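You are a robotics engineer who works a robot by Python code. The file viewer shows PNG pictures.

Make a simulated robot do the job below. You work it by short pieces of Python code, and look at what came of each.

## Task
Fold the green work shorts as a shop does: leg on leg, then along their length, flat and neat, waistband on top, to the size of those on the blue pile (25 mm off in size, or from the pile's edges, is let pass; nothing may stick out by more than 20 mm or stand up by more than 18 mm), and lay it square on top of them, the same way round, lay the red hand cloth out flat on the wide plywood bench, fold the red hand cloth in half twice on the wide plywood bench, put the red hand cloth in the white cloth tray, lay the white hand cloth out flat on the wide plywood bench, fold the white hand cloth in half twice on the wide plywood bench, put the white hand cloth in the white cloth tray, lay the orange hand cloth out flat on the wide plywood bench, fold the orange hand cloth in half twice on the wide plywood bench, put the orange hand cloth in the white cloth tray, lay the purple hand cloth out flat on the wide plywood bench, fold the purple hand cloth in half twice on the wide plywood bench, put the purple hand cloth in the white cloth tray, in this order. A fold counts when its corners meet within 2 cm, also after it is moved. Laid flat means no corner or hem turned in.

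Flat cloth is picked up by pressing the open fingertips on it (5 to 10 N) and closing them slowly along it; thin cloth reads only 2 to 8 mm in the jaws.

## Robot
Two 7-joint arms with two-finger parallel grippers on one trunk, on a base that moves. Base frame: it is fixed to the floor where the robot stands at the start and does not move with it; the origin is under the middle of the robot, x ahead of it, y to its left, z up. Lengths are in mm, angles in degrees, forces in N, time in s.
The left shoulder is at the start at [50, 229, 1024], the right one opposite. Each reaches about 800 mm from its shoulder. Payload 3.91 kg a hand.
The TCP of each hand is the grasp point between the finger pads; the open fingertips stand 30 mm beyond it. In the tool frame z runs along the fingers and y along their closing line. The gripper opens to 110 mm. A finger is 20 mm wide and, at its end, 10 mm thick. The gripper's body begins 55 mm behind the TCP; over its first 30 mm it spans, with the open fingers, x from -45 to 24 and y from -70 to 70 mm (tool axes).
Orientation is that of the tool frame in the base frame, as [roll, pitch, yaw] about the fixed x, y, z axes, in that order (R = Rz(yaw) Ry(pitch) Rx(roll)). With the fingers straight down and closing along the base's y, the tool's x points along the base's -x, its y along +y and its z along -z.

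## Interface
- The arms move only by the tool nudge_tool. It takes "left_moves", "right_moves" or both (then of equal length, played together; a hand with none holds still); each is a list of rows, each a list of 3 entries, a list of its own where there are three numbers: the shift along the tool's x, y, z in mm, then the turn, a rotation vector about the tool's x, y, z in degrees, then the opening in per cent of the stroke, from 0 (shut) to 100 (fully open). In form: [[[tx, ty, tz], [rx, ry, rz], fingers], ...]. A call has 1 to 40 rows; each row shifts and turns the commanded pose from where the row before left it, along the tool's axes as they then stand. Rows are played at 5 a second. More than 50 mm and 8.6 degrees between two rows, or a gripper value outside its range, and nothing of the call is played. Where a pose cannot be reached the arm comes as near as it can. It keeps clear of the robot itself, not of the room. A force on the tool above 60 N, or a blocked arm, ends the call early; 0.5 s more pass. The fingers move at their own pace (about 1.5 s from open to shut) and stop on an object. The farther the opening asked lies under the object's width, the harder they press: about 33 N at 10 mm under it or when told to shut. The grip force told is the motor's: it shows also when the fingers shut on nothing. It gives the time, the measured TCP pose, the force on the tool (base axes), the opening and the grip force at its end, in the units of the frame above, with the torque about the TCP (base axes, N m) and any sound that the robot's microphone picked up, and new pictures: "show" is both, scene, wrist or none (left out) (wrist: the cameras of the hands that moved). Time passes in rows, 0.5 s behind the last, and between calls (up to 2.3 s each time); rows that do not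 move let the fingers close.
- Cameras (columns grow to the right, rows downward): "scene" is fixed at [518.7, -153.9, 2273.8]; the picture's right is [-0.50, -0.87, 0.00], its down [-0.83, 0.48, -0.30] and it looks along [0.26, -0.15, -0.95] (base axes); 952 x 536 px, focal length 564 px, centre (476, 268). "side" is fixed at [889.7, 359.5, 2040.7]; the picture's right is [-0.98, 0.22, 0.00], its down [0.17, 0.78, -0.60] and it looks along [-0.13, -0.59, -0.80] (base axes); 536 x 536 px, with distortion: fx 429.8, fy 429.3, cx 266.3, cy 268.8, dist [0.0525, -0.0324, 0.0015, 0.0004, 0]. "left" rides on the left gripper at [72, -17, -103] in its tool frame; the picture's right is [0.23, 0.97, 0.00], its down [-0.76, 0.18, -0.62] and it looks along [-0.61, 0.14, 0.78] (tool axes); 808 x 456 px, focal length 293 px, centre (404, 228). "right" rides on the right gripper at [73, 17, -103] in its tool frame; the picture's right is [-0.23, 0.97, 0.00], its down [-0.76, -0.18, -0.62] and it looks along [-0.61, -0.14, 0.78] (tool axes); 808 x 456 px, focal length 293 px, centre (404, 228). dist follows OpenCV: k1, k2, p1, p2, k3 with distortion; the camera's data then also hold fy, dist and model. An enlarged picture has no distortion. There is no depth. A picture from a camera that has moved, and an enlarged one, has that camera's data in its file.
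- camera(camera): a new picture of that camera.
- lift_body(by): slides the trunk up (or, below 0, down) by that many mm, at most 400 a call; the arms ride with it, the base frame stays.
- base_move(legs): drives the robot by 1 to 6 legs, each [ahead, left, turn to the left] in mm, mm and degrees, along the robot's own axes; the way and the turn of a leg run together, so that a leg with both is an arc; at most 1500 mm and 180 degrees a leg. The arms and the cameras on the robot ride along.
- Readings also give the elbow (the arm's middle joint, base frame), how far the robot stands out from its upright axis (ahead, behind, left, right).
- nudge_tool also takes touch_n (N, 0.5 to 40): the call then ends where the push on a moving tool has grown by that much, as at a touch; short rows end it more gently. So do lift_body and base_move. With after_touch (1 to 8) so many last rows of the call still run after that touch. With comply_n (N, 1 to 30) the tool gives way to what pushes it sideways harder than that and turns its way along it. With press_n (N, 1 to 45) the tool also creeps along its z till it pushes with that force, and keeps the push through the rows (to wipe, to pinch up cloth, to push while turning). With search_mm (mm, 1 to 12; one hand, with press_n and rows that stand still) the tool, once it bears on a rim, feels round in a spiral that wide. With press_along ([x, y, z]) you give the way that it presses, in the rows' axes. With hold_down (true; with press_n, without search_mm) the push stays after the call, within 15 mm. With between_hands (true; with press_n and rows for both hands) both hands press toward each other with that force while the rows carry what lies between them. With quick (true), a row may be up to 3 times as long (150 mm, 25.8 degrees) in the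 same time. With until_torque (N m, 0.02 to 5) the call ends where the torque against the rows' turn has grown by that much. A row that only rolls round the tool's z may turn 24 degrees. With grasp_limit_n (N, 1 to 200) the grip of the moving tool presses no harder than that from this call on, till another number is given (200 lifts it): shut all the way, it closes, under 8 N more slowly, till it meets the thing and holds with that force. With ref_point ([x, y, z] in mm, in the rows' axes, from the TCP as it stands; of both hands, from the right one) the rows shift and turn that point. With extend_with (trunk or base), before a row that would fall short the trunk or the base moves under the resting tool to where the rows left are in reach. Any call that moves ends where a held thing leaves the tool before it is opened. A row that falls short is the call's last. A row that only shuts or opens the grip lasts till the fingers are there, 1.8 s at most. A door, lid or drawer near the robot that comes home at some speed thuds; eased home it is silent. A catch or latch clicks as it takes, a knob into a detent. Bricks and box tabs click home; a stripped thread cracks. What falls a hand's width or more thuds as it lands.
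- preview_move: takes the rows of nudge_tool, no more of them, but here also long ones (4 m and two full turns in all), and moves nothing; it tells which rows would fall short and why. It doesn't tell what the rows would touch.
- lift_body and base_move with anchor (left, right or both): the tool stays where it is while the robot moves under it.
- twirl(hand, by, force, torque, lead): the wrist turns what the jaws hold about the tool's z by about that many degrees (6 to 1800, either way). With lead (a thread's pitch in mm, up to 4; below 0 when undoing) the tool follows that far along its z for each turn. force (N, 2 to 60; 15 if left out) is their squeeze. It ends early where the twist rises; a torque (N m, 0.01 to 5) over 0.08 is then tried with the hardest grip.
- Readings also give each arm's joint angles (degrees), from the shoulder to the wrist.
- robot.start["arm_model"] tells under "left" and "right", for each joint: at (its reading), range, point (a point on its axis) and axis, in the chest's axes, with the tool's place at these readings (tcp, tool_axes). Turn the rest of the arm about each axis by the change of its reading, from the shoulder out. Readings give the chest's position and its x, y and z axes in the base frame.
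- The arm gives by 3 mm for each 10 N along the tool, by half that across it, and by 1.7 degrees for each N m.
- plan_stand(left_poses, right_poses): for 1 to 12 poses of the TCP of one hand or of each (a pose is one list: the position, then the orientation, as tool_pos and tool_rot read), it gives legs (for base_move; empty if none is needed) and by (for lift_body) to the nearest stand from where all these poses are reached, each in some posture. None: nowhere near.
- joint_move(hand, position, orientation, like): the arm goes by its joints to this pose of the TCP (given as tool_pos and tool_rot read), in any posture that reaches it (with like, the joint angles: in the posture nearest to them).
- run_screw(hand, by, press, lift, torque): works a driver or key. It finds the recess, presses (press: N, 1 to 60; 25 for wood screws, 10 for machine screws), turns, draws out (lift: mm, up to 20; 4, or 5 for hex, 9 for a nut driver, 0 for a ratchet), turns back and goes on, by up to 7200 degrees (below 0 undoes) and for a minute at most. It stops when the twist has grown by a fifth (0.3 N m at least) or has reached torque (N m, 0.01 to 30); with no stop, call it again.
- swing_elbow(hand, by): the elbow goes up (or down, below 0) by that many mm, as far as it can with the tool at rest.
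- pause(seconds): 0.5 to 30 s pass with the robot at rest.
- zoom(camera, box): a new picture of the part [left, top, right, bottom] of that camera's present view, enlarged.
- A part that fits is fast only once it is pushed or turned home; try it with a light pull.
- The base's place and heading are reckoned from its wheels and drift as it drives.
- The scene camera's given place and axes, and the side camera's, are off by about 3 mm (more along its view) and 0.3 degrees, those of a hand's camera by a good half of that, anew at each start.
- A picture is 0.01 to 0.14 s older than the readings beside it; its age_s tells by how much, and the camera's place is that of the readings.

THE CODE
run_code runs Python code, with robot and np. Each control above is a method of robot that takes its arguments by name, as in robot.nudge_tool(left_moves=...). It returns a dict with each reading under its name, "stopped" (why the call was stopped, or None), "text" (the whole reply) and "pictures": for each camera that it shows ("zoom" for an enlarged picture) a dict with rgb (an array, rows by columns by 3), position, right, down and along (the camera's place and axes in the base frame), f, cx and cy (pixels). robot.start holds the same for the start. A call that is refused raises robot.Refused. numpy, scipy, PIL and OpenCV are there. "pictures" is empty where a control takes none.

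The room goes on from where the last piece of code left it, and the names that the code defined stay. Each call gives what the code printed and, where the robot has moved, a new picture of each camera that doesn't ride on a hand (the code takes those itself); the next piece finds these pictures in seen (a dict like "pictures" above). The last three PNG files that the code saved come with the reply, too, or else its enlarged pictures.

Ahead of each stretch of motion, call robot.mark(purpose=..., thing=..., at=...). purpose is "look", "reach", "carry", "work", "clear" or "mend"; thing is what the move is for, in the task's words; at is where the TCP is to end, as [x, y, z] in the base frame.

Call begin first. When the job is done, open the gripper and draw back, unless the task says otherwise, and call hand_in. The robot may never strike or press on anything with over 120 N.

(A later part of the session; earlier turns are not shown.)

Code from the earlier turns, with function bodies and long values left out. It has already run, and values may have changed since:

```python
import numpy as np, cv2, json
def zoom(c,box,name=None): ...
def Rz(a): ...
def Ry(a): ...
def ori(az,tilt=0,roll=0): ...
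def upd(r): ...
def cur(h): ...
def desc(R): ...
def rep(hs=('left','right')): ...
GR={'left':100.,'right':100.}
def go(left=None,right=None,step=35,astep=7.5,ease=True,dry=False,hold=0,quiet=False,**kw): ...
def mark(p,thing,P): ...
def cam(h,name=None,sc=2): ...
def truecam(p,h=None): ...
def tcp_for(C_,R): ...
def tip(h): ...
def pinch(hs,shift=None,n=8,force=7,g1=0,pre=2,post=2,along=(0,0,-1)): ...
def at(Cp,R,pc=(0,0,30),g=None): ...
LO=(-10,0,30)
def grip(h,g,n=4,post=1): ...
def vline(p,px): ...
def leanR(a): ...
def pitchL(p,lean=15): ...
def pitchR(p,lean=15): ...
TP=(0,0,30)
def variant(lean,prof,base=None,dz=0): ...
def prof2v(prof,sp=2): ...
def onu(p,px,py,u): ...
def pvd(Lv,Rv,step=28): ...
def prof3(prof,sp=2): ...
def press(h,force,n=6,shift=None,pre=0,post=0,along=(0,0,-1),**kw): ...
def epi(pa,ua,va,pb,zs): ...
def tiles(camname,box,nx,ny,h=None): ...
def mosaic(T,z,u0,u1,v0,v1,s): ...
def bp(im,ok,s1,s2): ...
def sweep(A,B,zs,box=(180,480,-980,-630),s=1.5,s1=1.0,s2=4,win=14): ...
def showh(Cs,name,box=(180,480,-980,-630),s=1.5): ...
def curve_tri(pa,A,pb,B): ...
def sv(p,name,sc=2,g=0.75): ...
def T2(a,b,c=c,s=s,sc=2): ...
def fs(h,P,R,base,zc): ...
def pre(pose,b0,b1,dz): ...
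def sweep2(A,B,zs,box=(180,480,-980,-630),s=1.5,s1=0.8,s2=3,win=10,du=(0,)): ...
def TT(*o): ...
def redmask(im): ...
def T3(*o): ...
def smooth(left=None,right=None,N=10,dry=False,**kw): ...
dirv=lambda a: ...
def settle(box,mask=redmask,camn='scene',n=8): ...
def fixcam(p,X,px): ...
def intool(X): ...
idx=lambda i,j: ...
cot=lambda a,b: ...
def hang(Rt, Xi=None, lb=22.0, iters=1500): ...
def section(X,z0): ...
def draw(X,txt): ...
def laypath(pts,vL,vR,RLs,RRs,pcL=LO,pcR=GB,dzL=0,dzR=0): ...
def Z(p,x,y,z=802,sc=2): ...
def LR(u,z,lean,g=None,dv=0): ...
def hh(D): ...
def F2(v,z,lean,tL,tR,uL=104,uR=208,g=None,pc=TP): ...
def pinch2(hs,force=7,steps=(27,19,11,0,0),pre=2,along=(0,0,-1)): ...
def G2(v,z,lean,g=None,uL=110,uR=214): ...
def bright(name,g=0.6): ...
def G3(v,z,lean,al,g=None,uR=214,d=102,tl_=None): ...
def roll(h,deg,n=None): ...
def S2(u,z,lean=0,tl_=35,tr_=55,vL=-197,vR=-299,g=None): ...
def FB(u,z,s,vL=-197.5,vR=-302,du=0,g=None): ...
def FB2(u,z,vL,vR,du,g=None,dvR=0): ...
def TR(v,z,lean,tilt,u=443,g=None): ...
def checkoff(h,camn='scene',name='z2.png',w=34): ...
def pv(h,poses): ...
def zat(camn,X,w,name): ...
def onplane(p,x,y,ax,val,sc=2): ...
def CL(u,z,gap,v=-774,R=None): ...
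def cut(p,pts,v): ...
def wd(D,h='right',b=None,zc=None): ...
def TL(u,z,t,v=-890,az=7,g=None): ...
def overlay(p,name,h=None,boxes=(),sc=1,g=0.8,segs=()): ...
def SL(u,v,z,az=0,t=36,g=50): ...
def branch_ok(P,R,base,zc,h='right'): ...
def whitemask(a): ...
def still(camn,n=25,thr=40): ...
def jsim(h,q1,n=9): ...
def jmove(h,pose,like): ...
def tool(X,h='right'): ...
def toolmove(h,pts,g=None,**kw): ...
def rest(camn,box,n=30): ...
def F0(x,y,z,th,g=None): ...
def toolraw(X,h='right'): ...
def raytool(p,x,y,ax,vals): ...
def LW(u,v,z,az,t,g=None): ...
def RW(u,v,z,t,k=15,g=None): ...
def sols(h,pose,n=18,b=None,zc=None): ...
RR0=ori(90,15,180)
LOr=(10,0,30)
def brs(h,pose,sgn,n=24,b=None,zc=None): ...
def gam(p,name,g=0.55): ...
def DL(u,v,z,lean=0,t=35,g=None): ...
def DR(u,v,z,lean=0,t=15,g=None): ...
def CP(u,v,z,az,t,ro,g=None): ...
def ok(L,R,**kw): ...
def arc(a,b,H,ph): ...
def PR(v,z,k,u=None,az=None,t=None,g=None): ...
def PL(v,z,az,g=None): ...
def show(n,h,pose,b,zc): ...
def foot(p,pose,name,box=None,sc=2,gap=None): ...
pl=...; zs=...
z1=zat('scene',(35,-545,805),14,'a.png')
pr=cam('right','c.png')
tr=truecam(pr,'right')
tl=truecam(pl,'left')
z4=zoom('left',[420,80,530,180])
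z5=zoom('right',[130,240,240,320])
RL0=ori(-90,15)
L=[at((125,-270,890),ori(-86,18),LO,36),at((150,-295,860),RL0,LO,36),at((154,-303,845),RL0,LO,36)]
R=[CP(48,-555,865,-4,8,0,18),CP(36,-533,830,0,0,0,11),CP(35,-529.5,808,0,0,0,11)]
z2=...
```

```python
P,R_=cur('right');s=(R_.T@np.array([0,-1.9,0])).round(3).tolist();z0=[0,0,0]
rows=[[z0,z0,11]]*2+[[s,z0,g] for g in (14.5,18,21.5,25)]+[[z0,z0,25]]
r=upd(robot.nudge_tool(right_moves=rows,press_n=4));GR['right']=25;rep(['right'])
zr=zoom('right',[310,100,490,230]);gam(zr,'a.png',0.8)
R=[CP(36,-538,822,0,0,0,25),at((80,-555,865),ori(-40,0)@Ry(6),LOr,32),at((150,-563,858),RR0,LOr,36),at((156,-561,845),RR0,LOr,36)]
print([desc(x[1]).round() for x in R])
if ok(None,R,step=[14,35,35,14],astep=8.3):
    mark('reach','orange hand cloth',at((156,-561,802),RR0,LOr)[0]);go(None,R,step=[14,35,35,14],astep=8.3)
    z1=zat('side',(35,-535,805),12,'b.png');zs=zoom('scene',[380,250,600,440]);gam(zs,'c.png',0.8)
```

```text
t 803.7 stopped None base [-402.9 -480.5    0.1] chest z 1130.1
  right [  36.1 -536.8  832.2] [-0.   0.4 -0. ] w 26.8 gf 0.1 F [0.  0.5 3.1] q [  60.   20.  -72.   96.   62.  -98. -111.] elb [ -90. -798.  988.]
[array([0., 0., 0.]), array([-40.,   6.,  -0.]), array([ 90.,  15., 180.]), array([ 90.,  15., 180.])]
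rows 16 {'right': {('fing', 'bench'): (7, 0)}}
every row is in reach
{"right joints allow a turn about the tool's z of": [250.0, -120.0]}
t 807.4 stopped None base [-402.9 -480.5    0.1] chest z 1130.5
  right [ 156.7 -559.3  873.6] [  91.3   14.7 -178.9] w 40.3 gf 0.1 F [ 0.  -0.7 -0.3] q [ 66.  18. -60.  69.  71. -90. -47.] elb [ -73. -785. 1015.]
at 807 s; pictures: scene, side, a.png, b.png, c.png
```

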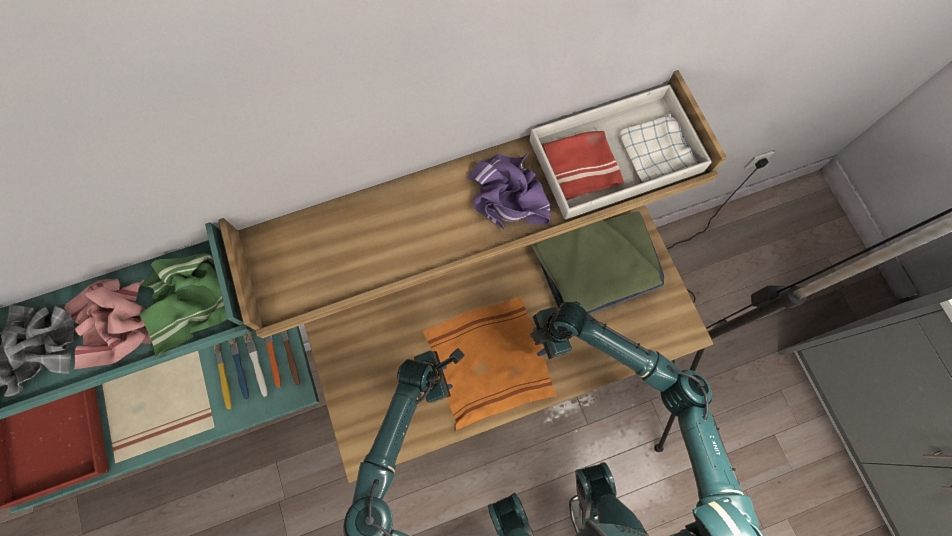

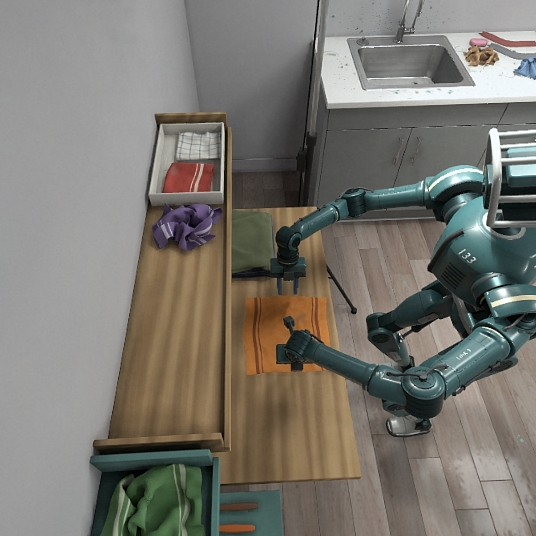

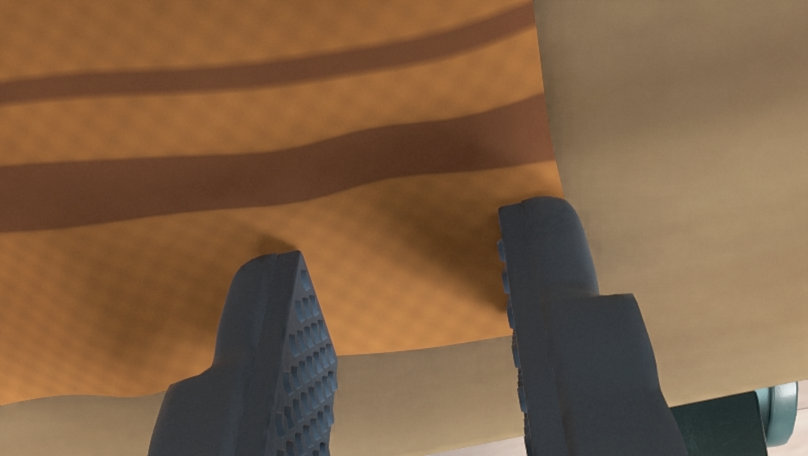

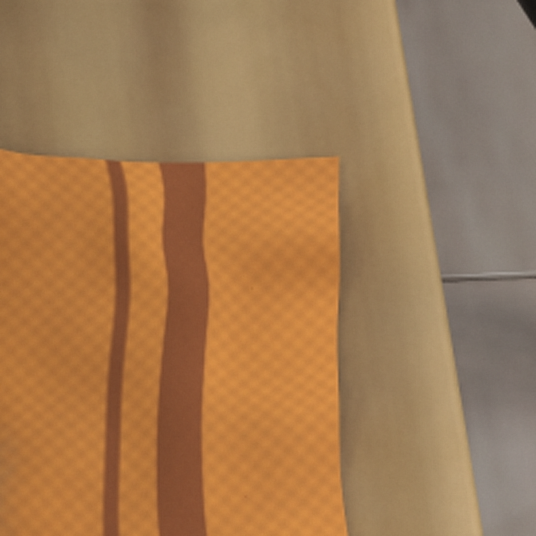

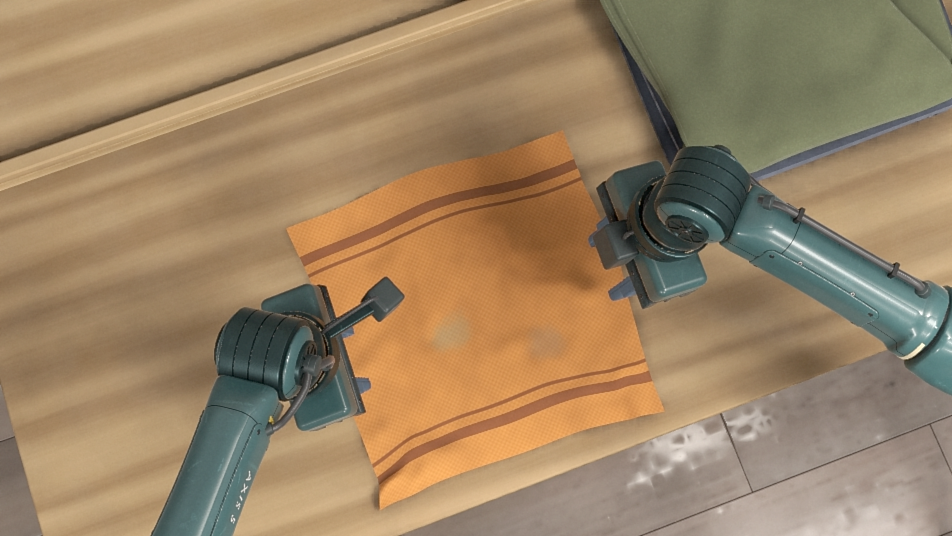

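```python
pl=cam('left','a.png');pr=cam('right','b.png');tl=truecam(pl,'left');tr=truecam(pr,'right')
print('NR',Z(zs,663,410,803,1),'stripe',Z(zs,646,361,802,1))
```

```text
NR [  21.7 -559.7  803. ] stripe [  67.6 -562.   802. ]
at 807 s; pictures: a.png, b.png
```

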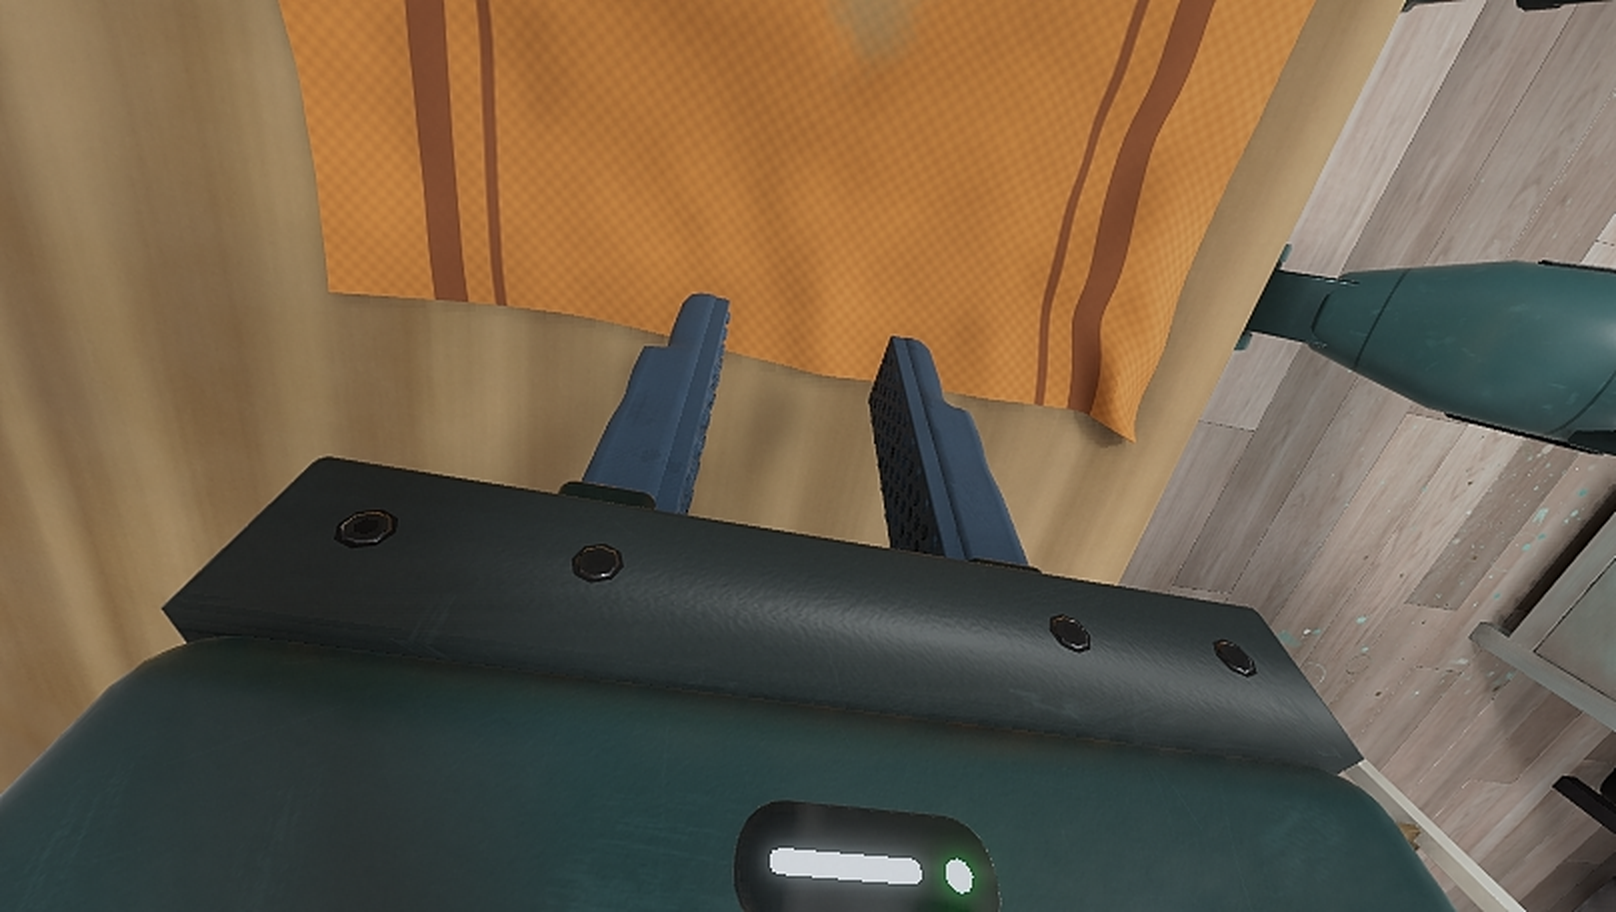

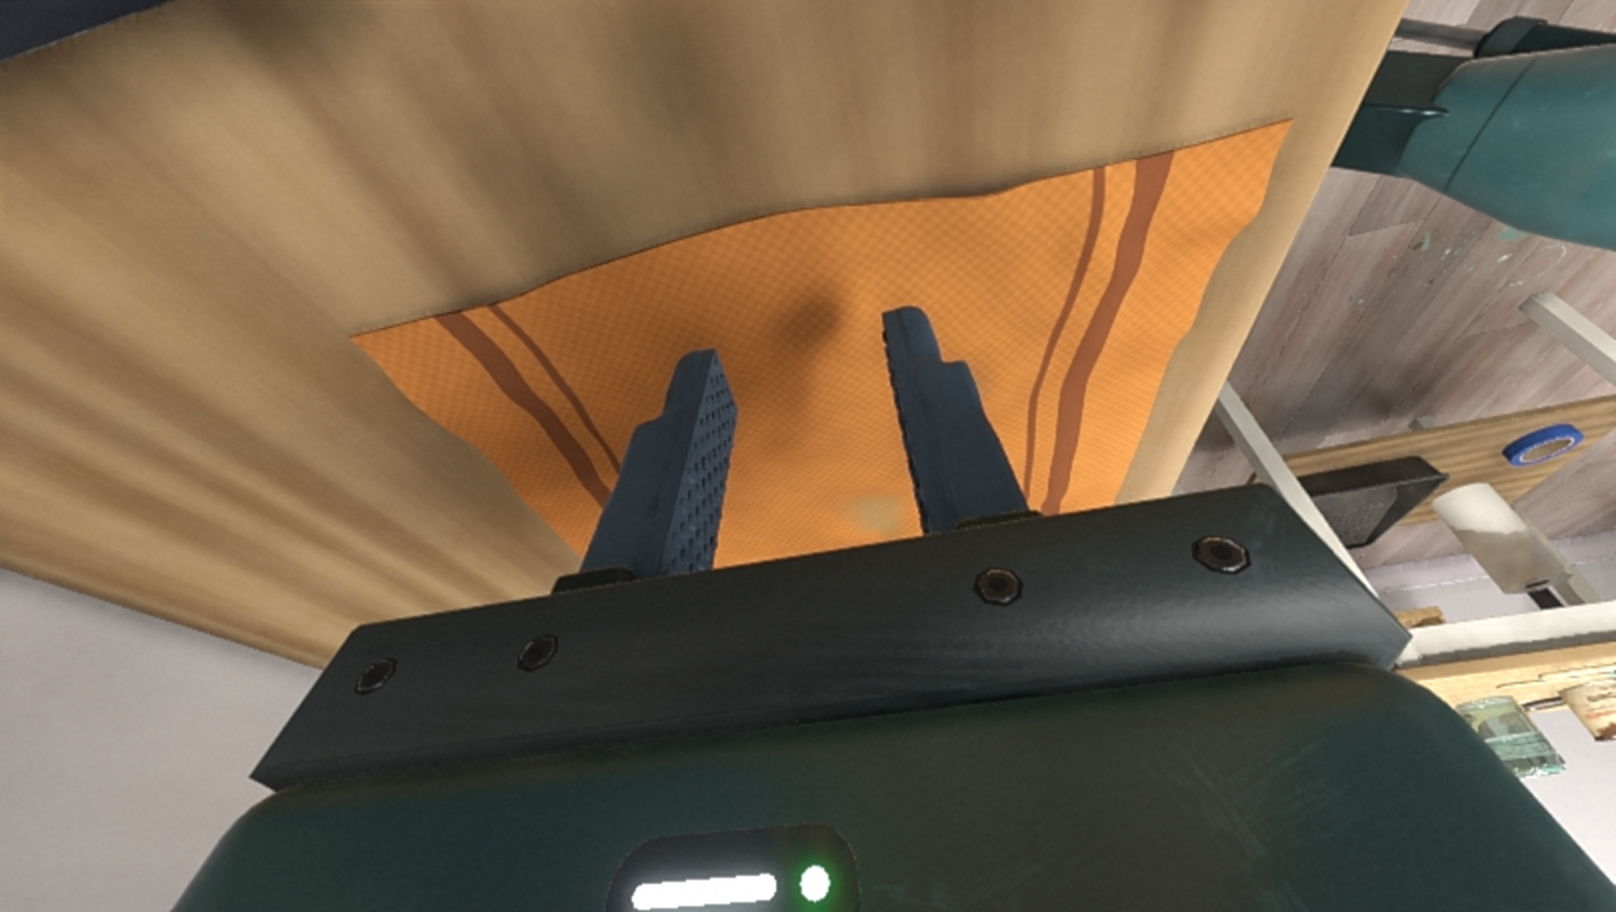

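```python
for k,a,z in [('FL',(329,292),803),('sf',(503,305),802),('sn',(1040,405),802),('NL',(1135,442),805),('mid',(790,370),802)]: print(k,Z(tl,*a,z))
for k,a,z in [('FR',(351,337),804),('sf',(491,305),802),('sn',(1099,166),802),('NR',(1293,119),803),('mid',(790,211),802)]: print(k,Z(tr,*a,z))
```

```text
FL [ 294.9 -291.8  803. ]
sf [ 244.9 -298.4  802. ]
sn [  63.2 -302.1  802. ]
NL [  24.8 -296.7  805. ]
mid [ 152.6 -296.4  802. ]
FR [ 300.6 -562.8  804. ]
sf [ 252.8 -561.1  802. ]
sn [  70.1 -559.2  802. ]
NR [  22.3 -560.1  803. ]
mid [ 154.8 -567.8  802. ]
at 807 s; pictures: none, as the robot has not moved
```

```python
L=[at((155,-306,806),RL0,LO,36)];R=[at((157.5,-558,806),RR0,LOr,36)]
if ok(L,R,step=14):
    mark('reach','orange hand cloth',R[-1][0]);go(L,R,step=14,quiet=True)
    mark('work','orange hand cloth',R[-1][0])
    pinch2(['left','right'],force=7,steps=(29,22,16,11,0,0),pre=2)
    zl=zoom('left',[250,60,560,260]);gam(zl,'a.png',0.8);zr=zoom('right',[250,60,560,260]);gam(zr,'b.png',0.8)
```

```text
rows 4 {'left': {('fing', 'bench'): (6, 3)}, 'right': {('fing', 'bench'): (6, 3)}}
every row is in reach
{"left joints allow a turn about the tool's z of": [110.0, -240.0], "right joints allow a turn about the tool's z of": [250.0, -120.0]}
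{'left_mean force': [0.32, 0.85, 6.22], 'right_mean force': [-1.0, -0.57, 6.51]}
t 816.8 stopped None base [-402.9 -480.5    0. ] chest z 1130.7
  left [ 156.3 -310.8  832.4] [-89.   15.1   1.1] w 2.8 gf 6.3 F [0.3 1.  7.3] q [  89.   34. -111.   71.  -70.   61.  -60.] elb [ -85.  -90. 1119.]
  right [ 157.3 -553.8  834.3] [ 87.9  15.2 178.2] w 4.0 gf 3.9 F [-1.4 -1.3  7.5] q [ 62.  16. -61.  66.  68. -85. -48.] elb [ -79. -779.  997.]
left LO [ 156.5 -308.9  800.8] tip [ 156.4 -318.6  803.4]
right LO [ 157.7 -536.3  808. ] tip [ 157.6 -546.   805.4]
at 817 s; pictures: scene, side, a.png, b.png
```

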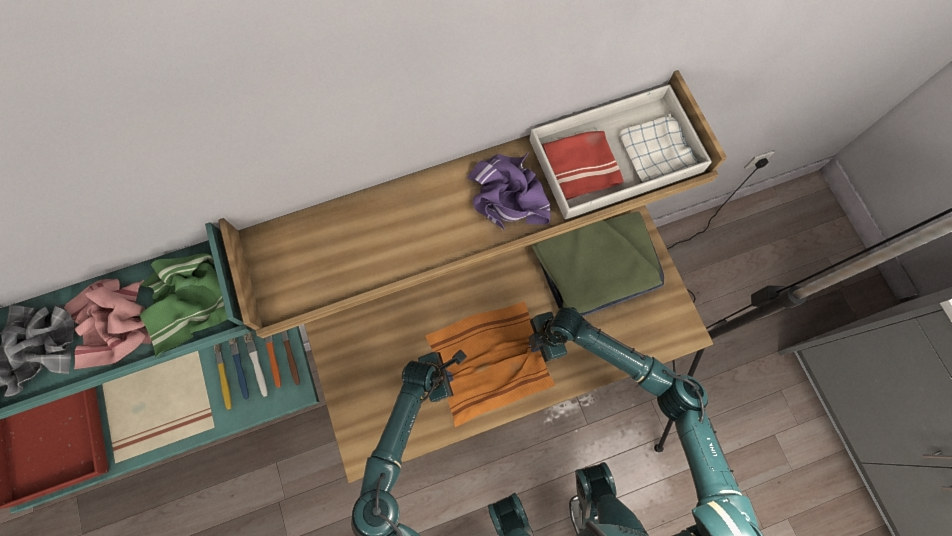

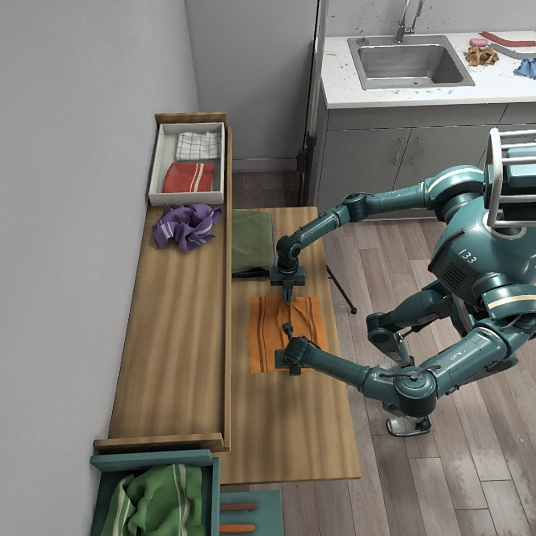

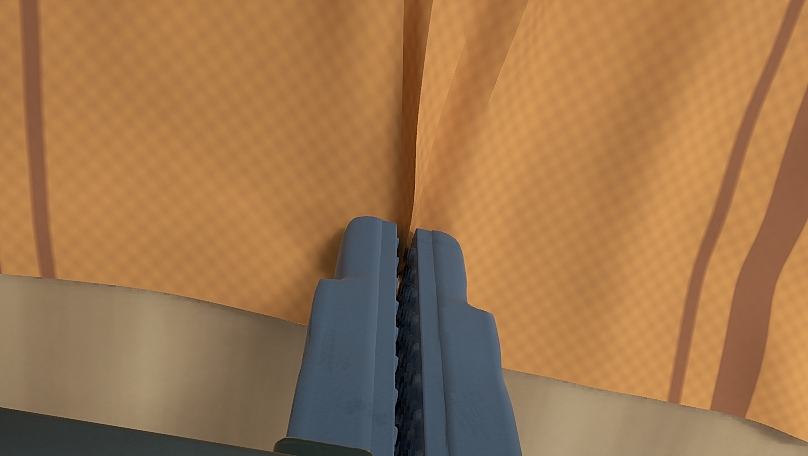

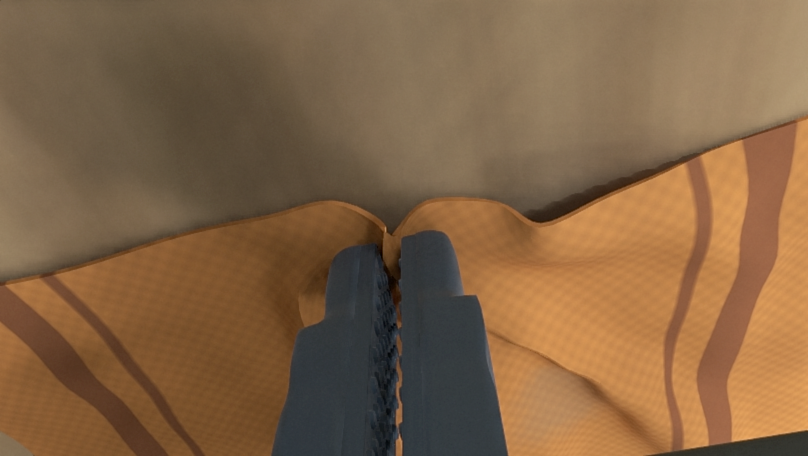

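```python
TLp,TRp=tip('left'),tip('right');Wd=np.linalg.norm(TLp-TRp);print(Wd)
def FP(uL,du,z,lean,vl=-318.6,W=None,gl=0,gr=0):
    W=Wd+0.5 if W is None else W
    yaw=np.degrees(np.arcsin(du/W));M=Rz(yaw)@Ry(-lean)
    return at((uL,vl,z),M@RL0,TP,gl),at((uL+du,vl-np.sqrt(W*W-du*du),z+1.5),M@RR0,TP,gr)
pp=[FP(150,1,835,0),FP(125,0,890,0),FP(60,0,940,0),FP(-15,0,945,0),FP(-34,6,918,-3),FP(-22,18,885,-7),FP(18,38,856,-10),FP(62,50,828,-10),FP(85,53,814,-10)]
L=[p[0] for p in pp];R=[p[1] for p in pp]
st=[16,26,28,24,14,16,20,18,10]
if ok(L,R,step=st):
    mark('work','orange hand cloth',R[-1][0]);go(L,R,step=st)
    zs=zoom('scene',[410,310,590,460]);gam(zs,'a.png',0.8)
    pl=cam('left','b.png');pr=cam('right','c.png')
```

```text
227.394138485957
rows 27 {'left': {('fing', 'bench'): (5, 0)}, 'right': {('fing', 'bench'): (7, 0)}}
every row is in reach
{"left joints allow a turn about the tool's z of": [130.0, -220.0], "right joints allow a turn about the tool's z of": [240.0, -100.0]}
t 822.5 stopped None base [-402.9 -480.5    0. ] chest z 1129.6
  left [  87.4 -309.7  837.7] [-110.8   18.   -35.5] w 2.6 gf 6.8 F [-0.6  0.6  0.4] q [  92.   42. -114.   87.  -68.   62.  -40.] elb [-109.  -56. 1130.]
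  right [ 144.7 -547.   839.5] [ 137.6   18.2 -144.5] w 2.2 gf 32.7 F [-0.4 -0.5 -0.1] q [ 69.  10. -68.  52.  81. -94. -64.] elb [ -61. -746. 1026.]
at 823 s; pictures: scene, side, a.png, b.png, c.png
```

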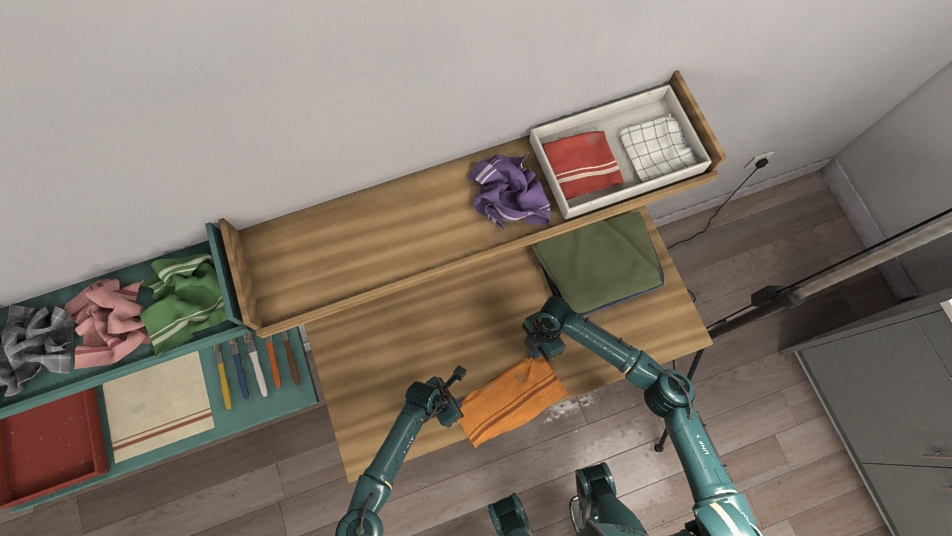

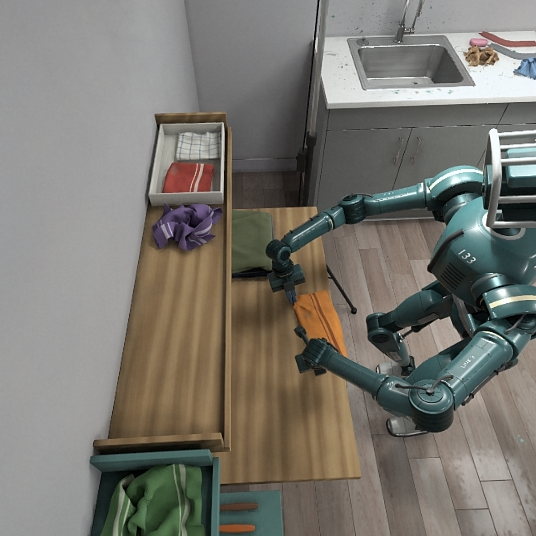

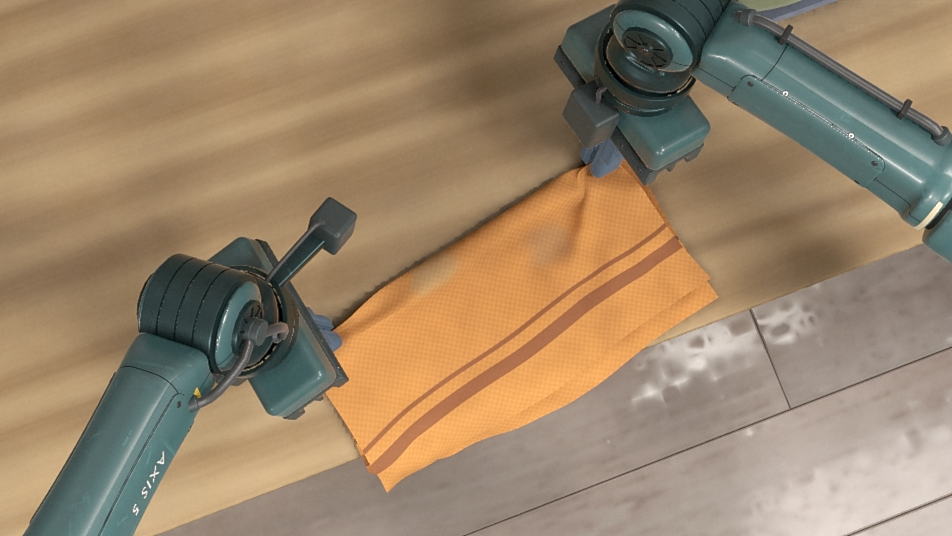

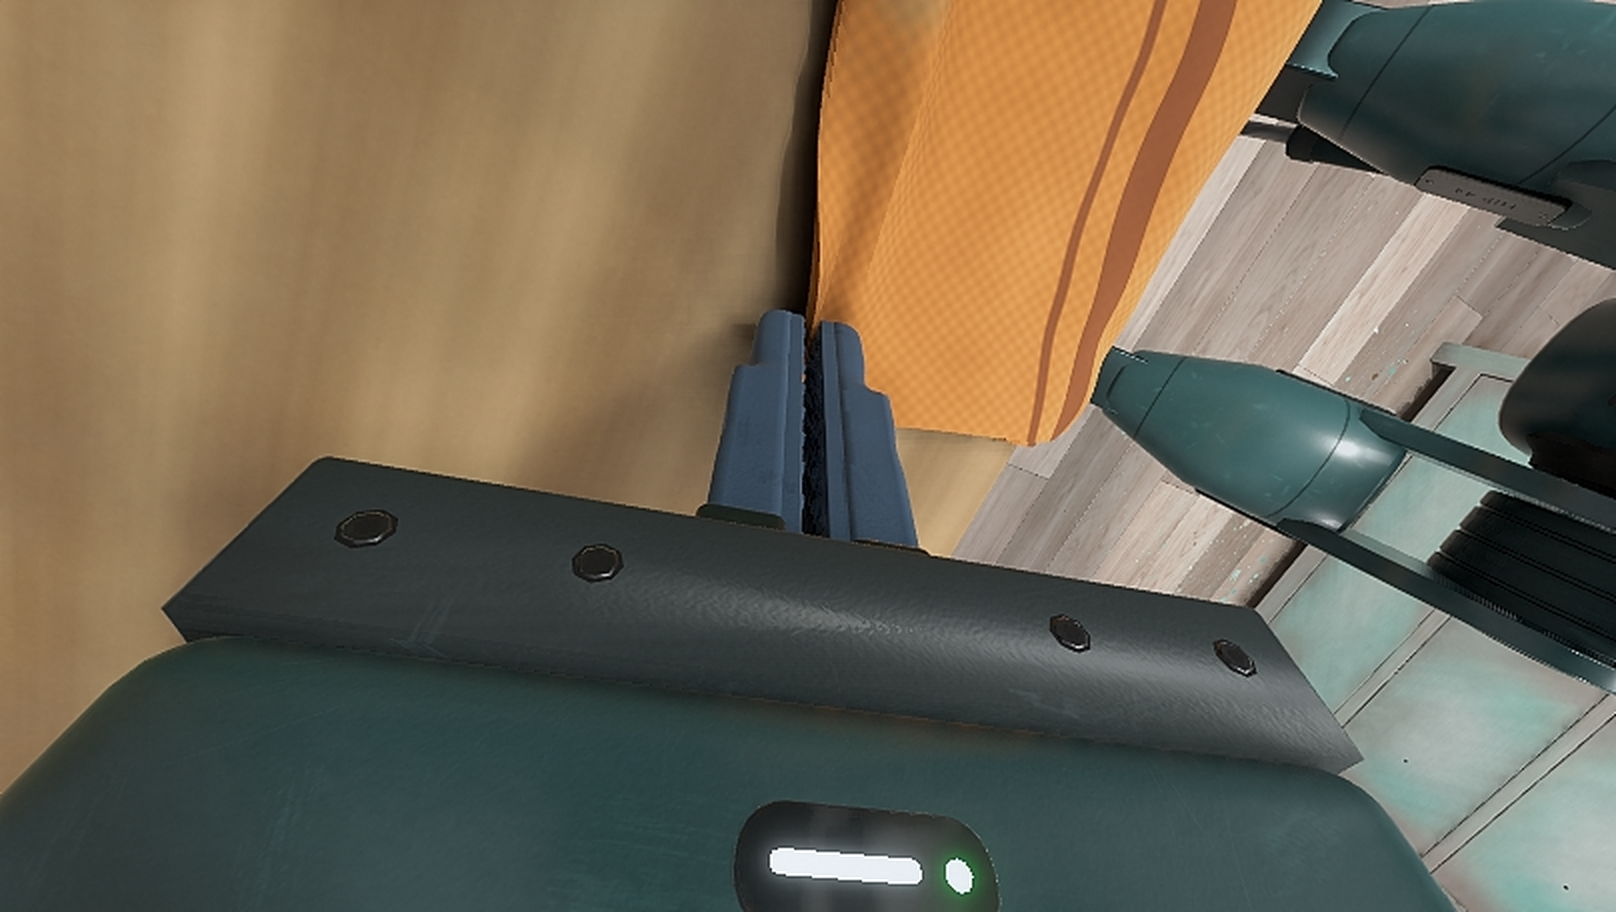

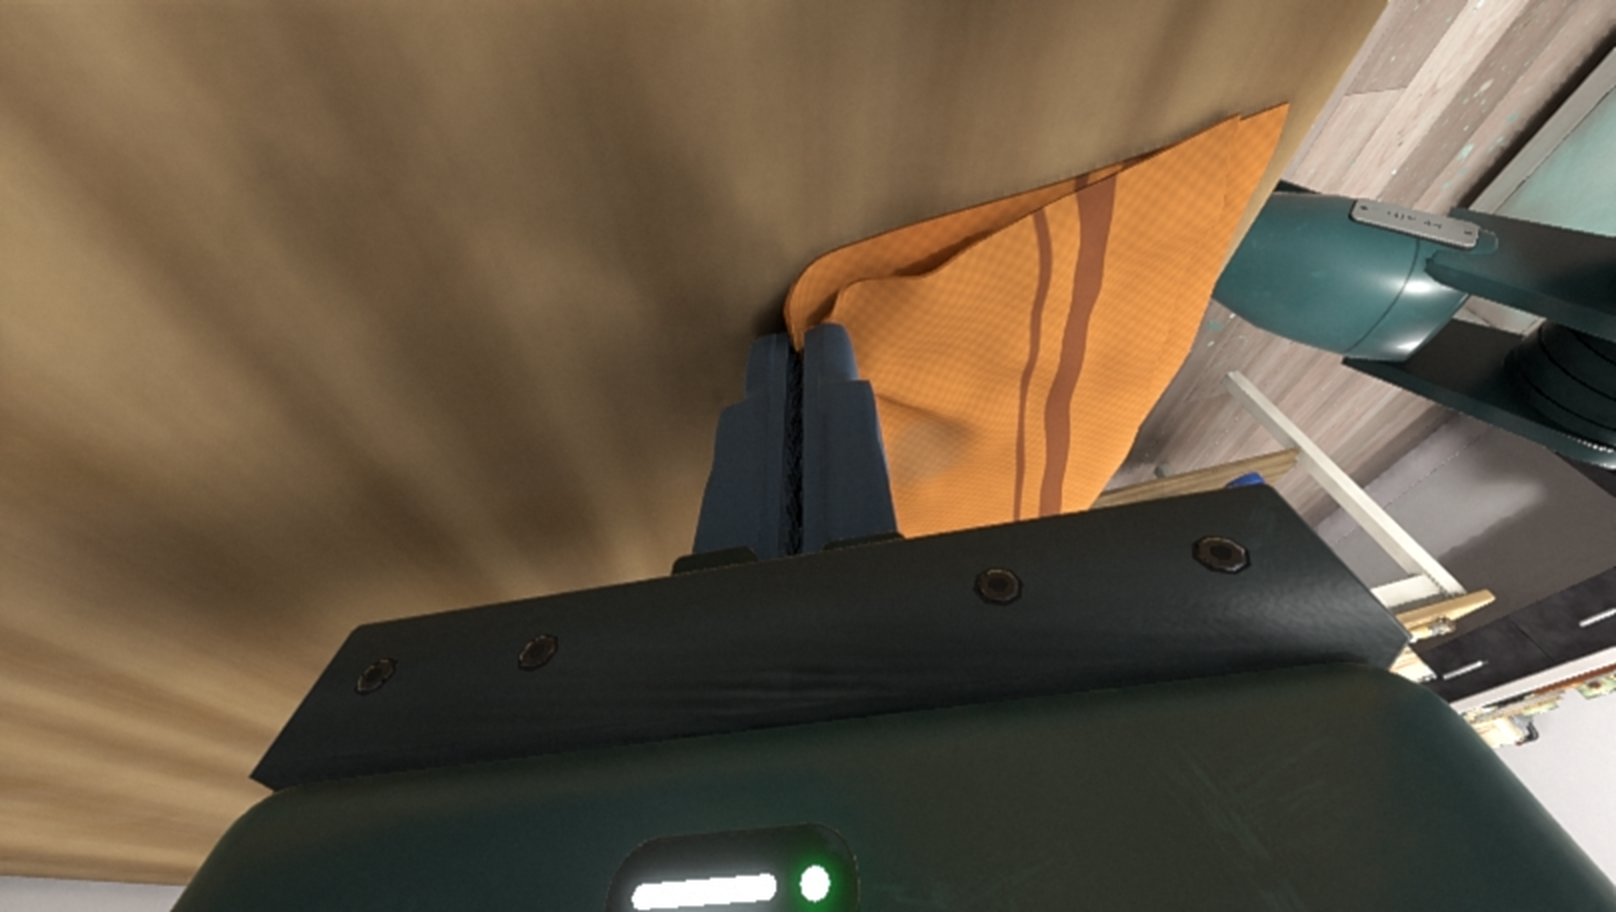

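```python
z1=zat('scene',(-10,-335,800),16,'a.png');z2=zat('side',(-10,-335,800),16,'b.png')
z3=zat('scene',(15,-595,800),16,'c.png')
tr=truecam(pr,'right');print('RT',Z(tr,1240,114,805),'RB',Z(tr,1289,102,802))
print('scene RT',Z(zs,710,276,805,1),'RB',Z(zs,719,297,802,1),'L',Z(zs,387,492,790,1))
```

```text
RT [  33.9 -588.2  805. ] RB [  18.2 -588.5  802. ]
scene RT [  32.3 -589.2  805. ] RB [  16.5 -590.1  802. ] L [ -26.9 -321.2  790. ]
at 823 s; pictures: a.png, b.png, c.png
```

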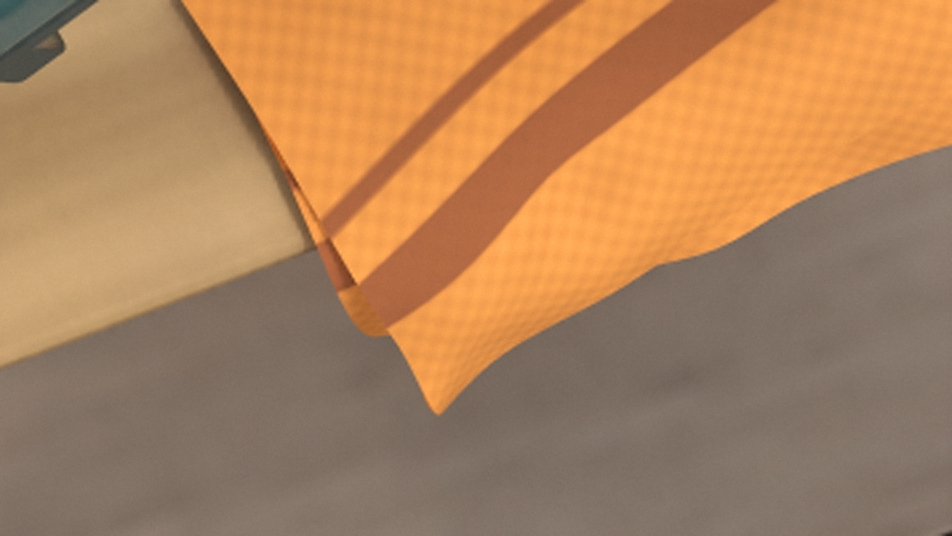

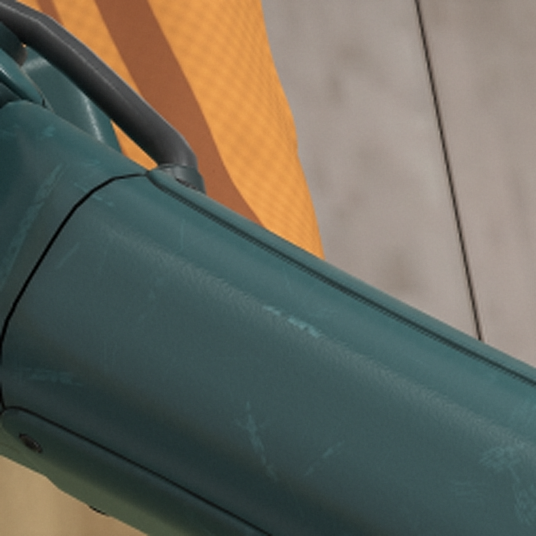

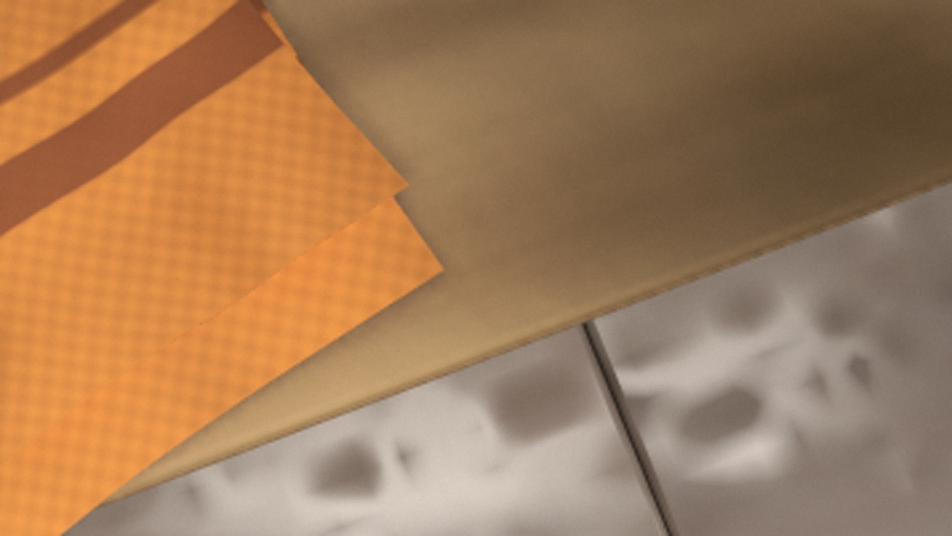

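```python
p=FP(106,38,813,-10)
go([p[0]],[p[1]],step=9,quiet=True)
print(tip('left'),tip('right'))
Pr,Rr=cur('right');T_=tip('right')
R=[at(T_+[1,0,2],Rr,TP,12),at(T_+[3,0,14],Rr,TP,16),at(T_+[-5,6,55],Rr,TP,22),CP(85,-510,900,-20,22,10,28),CP(25,-465,900,25,50,0,34)]
print(desc(Rr))
ok(None,R,step=[4,8,25,40,40],astep=8.3)
D=go([(None,None,None)]*5,R,step=[4,8,25,40,40],astep=8.3,dry=True);print(hh(D))
```

```text
{"left joints allow a turn about the tool's z of": [130.0, -230.0], "right joints allow a turn about the tool's z of": [230.0, -110.0]}
[ 105.6 -318.5  813.3] [ 143.2 -543.1  814.8]
[ 132.1   18.3 -146.2]
rows 21 {'right': {('fing', 'bench'): (11, 0)}}
every row is in reach
rows 21 {'left': {('fing', 'bench'): (9, 0)}, 'right': {('fing', 'bench'): (11, 0)}}
every row is in reach
[122, 123, 124, 126, 120, 107, 97, 82, 69, 64, 68, 77, 83, 89, 100, 108, 112, 118, 116, 113, 112]
at 825 s; pictures: scene, side
```

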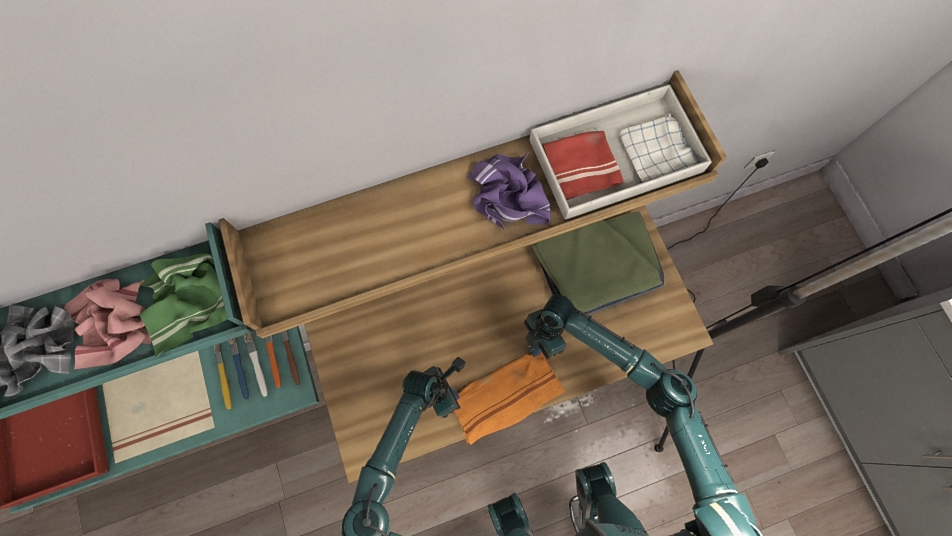

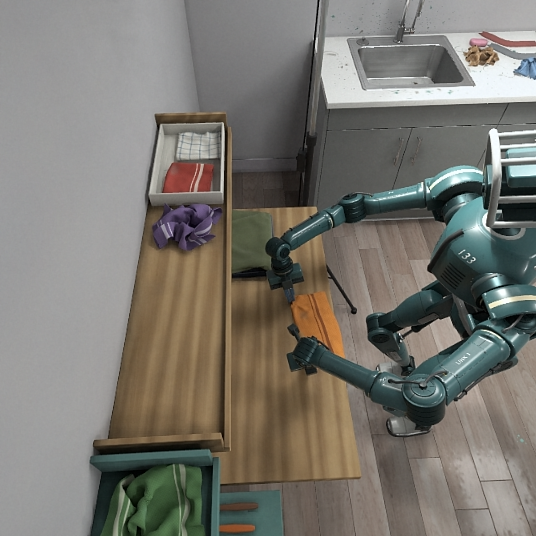

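```python
vl=-318
R=[at(T_+[1,0,2],Rr,TP,12),at(T_+[3,0,14],Rr,TP,16),at(T_+[-5,4,55],Rr,TP,22),CP(85,-515,900,-20,22,10,28),CP(25,-470,900,25,50,0,34),CP(-50,vl-40,842,12,78,-75,40)]
st=[4,8,25,40,40,40]
D=go([(None,None,None)]*6,R,step=st,astep=8.3,dry=True);print(hh(D))
if ok(None,R,step=st,astep=8.3):
    mark('reach','orange hand cloth',CP(-5,vl-20,801,12,87,-90)[0]);go(None,R,step=st,astep=8.3)
    zs=zoom('scene',[410,310,590,460]);gam(zs,'a.png',0.8)
    pr=cam('right','b.png');pl=cam('left','c.png')
```

```text
rows 30 {'left': {('fing', 'bench'): (9, 0)}, 'right': {('fing', 'bench'): (11, 0)}}
every row is in reach
[122, 123, 124, 127, 122, 110, 100, 85, 72, 68, 73, 81, 88, 94, 105, 115, 119, 125, 122, 117, 115, 113, 112, 112, 113, 109, 103, 101, 104, 106]
rows 30 {'right': {('fing', 'bench'): (11, 0)}}
every row is in reach
{"right joints allow a turn about the tool's z of": [160.0, -10.0]}
t 832.0 stopped None base [-402.9 -480.5    0. ] chest z 1129.9
  right [ -79.7 -364.7  847. ] [ 12.1  78.2 -75.3] w 43.2 gf 0.1 F [-0.2  0.1  0.2] q [  51.   -6. -115.  104.  -28. -108. -155.] elb [-119. -655.  930.]
at 832 s; pictures: scene, side, a.png, b.png, c.png
```

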